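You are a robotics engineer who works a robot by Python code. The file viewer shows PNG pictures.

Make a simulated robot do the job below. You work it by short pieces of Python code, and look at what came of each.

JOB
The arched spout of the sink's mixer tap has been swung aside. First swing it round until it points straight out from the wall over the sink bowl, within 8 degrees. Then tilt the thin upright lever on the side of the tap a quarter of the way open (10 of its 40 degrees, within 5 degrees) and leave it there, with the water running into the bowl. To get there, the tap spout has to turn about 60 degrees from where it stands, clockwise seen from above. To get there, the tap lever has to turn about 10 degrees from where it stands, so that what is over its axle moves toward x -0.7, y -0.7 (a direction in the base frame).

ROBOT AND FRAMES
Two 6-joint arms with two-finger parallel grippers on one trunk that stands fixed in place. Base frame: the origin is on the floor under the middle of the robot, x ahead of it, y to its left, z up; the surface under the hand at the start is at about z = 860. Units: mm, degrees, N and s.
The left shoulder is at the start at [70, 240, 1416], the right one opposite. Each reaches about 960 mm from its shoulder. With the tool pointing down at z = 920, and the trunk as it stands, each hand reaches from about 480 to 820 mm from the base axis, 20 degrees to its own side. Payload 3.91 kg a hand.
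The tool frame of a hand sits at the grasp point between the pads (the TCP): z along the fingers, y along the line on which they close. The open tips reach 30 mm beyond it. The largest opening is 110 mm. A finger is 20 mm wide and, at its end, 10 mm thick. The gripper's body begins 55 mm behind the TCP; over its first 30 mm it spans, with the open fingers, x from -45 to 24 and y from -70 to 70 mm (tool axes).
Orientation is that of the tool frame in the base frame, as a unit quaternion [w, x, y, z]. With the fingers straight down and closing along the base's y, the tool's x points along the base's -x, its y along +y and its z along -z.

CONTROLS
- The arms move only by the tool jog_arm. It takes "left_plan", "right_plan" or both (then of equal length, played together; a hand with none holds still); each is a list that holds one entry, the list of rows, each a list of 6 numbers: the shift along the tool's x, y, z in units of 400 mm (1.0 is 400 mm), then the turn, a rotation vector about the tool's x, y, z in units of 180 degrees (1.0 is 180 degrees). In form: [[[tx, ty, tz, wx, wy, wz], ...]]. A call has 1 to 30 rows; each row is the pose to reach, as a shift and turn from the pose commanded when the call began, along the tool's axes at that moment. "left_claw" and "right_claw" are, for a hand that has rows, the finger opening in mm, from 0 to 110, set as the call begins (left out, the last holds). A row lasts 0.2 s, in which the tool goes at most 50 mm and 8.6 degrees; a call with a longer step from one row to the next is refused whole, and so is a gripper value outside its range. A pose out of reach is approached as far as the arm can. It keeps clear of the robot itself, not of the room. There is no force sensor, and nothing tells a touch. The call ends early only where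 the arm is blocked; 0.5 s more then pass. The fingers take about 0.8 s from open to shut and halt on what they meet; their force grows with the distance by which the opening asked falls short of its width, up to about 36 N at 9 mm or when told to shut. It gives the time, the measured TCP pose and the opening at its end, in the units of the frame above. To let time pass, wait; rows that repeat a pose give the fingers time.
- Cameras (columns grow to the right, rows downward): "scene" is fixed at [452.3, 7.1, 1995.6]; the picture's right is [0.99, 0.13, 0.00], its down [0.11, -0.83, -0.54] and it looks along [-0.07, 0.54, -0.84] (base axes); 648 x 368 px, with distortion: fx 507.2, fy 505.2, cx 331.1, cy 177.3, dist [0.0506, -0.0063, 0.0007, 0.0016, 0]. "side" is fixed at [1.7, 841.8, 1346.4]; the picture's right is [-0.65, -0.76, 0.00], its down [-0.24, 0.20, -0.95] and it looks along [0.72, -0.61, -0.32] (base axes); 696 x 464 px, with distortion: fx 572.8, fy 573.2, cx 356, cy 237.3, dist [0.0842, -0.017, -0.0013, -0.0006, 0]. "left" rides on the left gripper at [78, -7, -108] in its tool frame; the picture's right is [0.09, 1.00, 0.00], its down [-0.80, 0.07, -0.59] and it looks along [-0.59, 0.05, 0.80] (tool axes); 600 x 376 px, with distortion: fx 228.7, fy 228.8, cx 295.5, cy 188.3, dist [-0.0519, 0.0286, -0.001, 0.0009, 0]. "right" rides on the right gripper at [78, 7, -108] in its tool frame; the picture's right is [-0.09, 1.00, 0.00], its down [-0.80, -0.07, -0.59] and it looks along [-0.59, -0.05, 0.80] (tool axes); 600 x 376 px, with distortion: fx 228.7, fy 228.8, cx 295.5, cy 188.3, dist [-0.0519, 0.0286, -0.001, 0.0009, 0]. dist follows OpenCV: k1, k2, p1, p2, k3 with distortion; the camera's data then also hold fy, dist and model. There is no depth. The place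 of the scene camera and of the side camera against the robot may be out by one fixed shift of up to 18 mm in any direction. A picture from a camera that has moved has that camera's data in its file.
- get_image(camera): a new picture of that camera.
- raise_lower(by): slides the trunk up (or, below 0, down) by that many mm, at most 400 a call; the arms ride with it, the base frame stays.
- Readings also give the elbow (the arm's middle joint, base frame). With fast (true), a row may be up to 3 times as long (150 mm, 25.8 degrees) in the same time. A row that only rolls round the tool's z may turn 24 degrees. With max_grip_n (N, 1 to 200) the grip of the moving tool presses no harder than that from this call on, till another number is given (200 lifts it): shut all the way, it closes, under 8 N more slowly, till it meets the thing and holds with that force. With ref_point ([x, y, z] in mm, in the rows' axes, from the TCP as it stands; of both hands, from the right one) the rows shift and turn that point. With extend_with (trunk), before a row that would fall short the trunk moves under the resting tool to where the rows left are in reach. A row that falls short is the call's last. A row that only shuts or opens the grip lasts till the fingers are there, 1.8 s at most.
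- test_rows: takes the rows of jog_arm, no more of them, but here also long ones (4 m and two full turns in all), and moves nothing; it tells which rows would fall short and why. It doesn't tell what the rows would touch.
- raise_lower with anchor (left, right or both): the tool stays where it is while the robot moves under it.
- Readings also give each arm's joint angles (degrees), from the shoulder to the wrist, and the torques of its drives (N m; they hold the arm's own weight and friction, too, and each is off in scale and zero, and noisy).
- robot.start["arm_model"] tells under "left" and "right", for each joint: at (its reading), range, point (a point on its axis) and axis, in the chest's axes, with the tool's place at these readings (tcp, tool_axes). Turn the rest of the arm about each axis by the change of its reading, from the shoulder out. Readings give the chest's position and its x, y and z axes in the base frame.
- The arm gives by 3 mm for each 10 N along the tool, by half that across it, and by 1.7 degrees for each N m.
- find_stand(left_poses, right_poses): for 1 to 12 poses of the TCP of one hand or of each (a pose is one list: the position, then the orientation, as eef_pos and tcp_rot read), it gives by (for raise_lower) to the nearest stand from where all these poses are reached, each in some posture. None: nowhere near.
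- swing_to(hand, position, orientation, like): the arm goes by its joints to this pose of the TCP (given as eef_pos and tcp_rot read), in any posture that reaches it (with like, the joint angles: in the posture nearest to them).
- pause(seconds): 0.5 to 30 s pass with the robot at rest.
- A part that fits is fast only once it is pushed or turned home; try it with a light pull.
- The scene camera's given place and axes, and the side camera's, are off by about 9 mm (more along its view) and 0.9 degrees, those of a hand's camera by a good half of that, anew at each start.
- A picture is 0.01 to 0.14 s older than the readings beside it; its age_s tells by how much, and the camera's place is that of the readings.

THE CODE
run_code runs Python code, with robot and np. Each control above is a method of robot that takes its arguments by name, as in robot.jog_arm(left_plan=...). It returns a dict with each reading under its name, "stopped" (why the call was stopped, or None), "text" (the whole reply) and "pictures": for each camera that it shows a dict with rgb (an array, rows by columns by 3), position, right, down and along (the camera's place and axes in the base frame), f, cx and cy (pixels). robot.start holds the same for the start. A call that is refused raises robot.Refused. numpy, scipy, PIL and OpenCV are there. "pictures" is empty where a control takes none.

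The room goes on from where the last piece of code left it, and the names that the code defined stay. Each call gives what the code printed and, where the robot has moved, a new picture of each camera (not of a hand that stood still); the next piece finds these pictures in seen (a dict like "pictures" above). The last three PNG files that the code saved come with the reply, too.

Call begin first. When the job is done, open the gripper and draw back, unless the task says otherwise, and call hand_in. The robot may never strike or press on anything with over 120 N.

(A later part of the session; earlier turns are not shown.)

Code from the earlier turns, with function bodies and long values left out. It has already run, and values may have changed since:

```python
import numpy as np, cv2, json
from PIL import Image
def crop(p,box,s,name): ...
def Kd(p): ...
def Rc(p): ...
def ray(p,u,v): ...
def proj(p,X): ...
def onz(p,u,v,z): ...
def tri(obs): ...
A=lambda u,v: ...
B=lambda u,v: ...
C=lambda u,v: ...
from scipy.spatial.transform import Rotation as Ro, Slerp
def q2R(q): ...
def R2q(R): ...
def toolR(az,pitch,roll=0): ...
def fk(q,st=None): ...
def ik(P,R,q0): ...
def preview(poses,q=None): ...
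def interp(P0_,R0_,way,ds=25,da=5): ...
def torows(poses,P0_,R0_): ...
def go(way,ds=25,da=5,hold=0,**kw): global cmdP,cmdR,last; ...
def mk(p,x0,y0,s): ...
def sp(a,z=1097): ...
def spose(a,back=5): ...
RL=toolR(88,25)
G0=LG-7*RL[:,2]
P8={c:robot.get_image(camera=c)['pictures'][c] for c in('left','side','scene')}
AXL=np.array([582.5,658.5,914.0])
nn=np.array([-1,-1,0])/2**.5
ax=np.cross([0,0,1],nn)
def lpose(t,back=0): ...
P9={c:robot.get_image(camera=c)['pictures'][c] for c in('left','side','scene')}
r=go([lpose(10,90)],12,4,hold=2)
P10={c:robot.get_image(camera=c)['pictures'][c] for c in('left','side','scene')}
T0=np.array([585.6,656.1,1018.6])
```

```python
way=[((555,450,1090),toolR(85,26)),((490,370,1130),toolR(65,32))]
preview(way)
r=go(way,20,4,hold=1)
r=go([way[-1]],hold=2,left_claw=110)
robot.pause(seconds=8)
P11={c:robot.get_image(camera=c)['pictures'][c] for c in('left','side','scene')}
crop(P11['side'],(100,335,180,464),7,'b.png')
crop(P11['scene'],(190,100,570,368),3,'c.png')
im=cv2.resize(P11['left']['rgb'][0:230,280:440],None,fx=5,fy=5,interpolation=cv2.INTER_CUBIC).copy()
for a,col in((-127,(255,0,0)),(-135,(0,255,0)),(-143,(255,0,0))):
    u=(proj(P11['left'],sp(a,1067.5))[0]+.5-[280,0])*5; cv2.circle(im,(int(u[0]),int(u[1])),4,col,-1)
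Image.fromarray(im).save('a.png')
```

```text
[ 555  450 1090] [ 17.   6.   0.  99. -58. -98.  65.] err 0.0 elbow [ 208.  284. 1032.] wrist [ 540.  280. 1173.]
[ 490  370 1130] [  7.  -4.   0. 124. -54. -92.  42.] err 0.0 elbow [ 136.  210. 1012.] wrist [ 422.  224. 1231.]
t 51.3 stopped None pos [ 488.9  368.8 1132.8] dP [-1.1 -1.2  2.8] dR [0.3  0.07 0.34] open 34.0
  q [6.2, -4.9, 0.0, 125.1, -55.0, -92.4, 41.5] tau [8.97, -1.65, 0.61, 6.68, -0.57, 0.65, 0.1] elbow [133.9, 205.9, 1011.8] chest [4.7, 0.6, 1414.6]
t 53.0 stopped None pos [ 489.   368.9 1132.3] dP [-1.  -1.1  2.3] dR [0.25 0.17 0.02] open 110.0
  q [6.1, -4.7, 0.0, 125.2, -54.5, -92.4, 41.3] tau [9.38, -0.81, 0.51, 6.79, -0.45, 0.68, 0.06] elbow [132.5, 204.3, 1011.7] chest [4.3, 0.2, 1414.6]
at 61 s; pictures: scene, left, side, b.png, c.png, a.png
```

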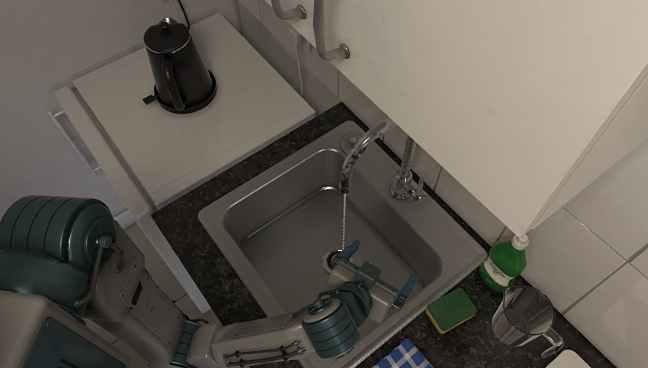

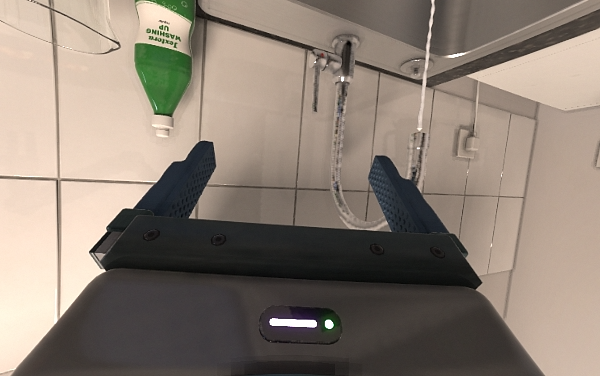

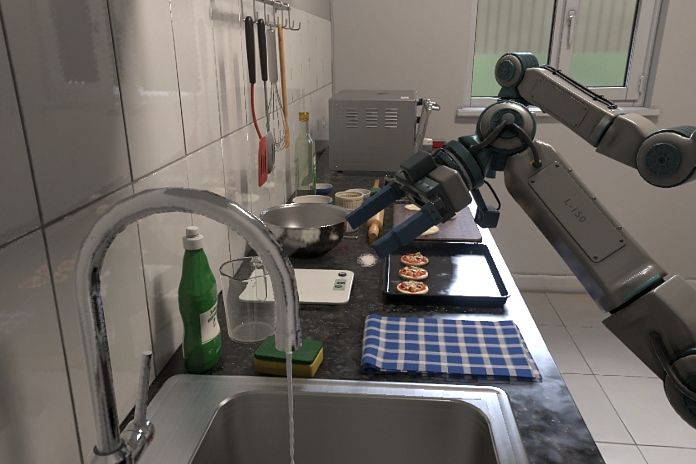

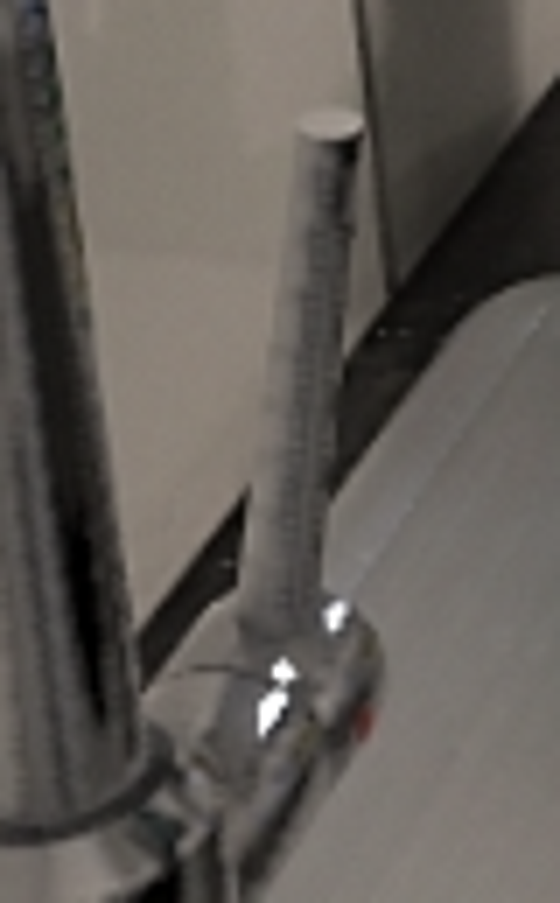

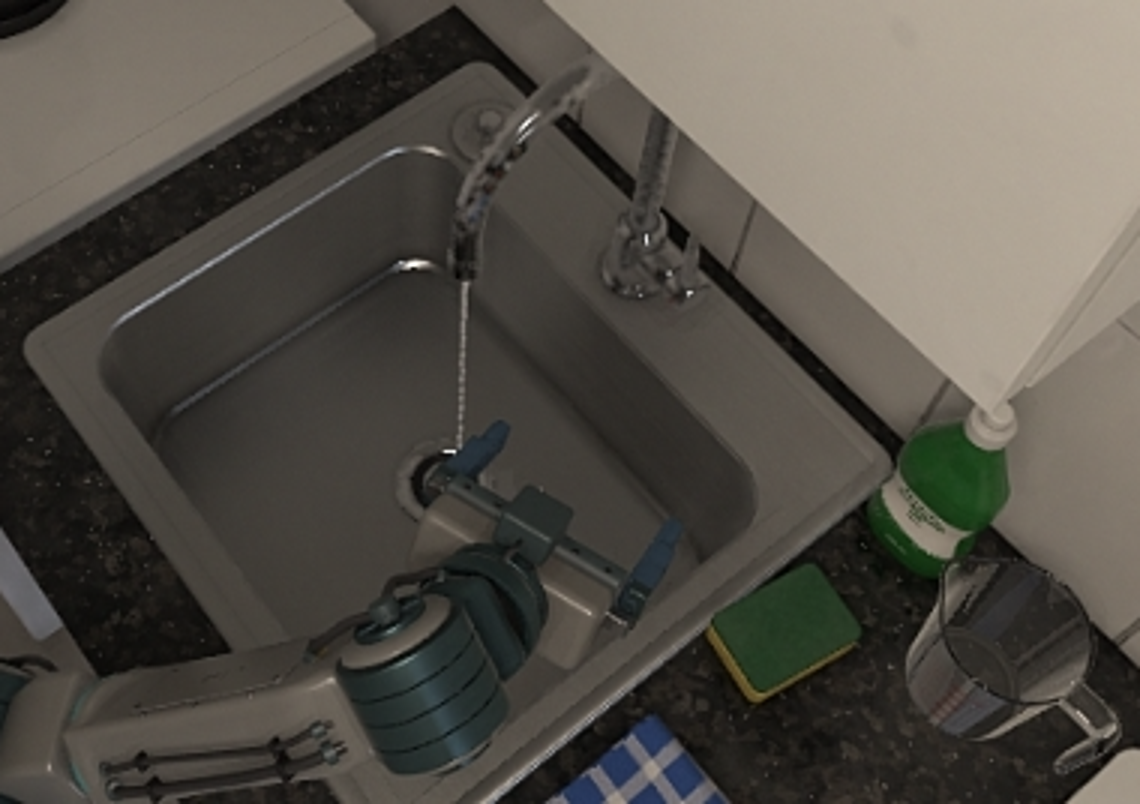

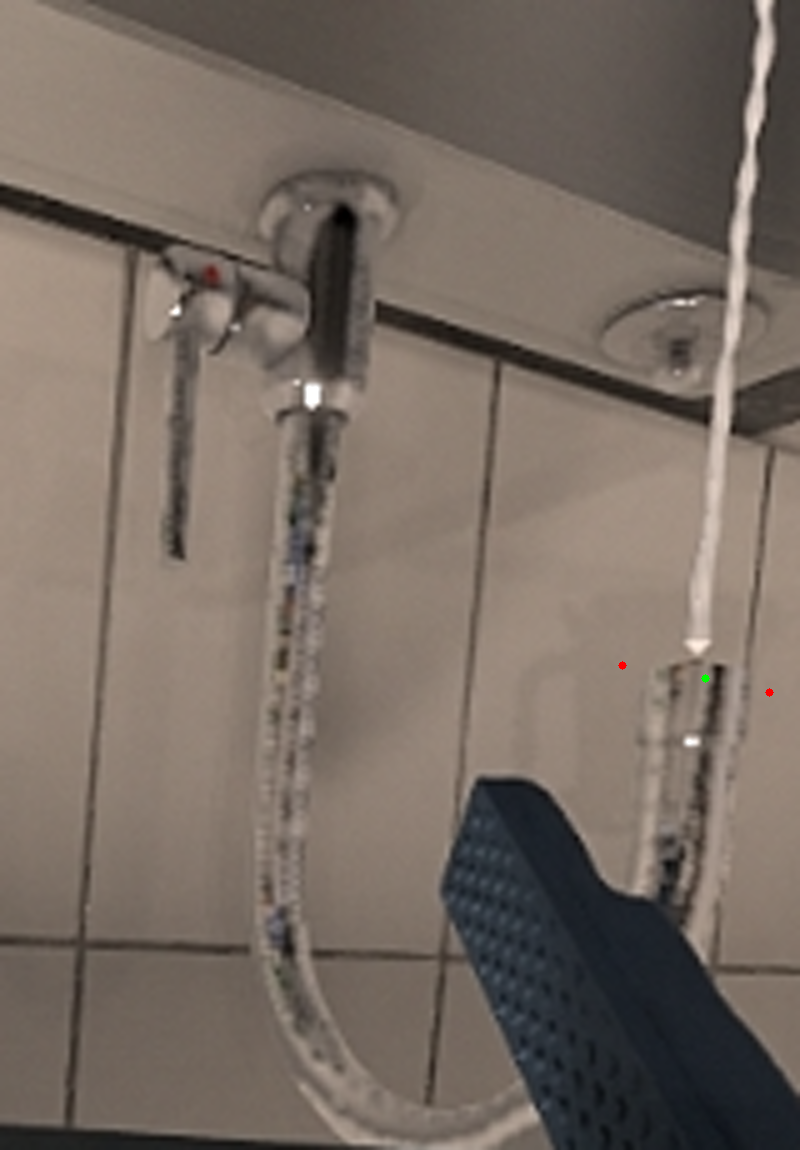

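Request:
hand_in()

```text
Handed in.
```

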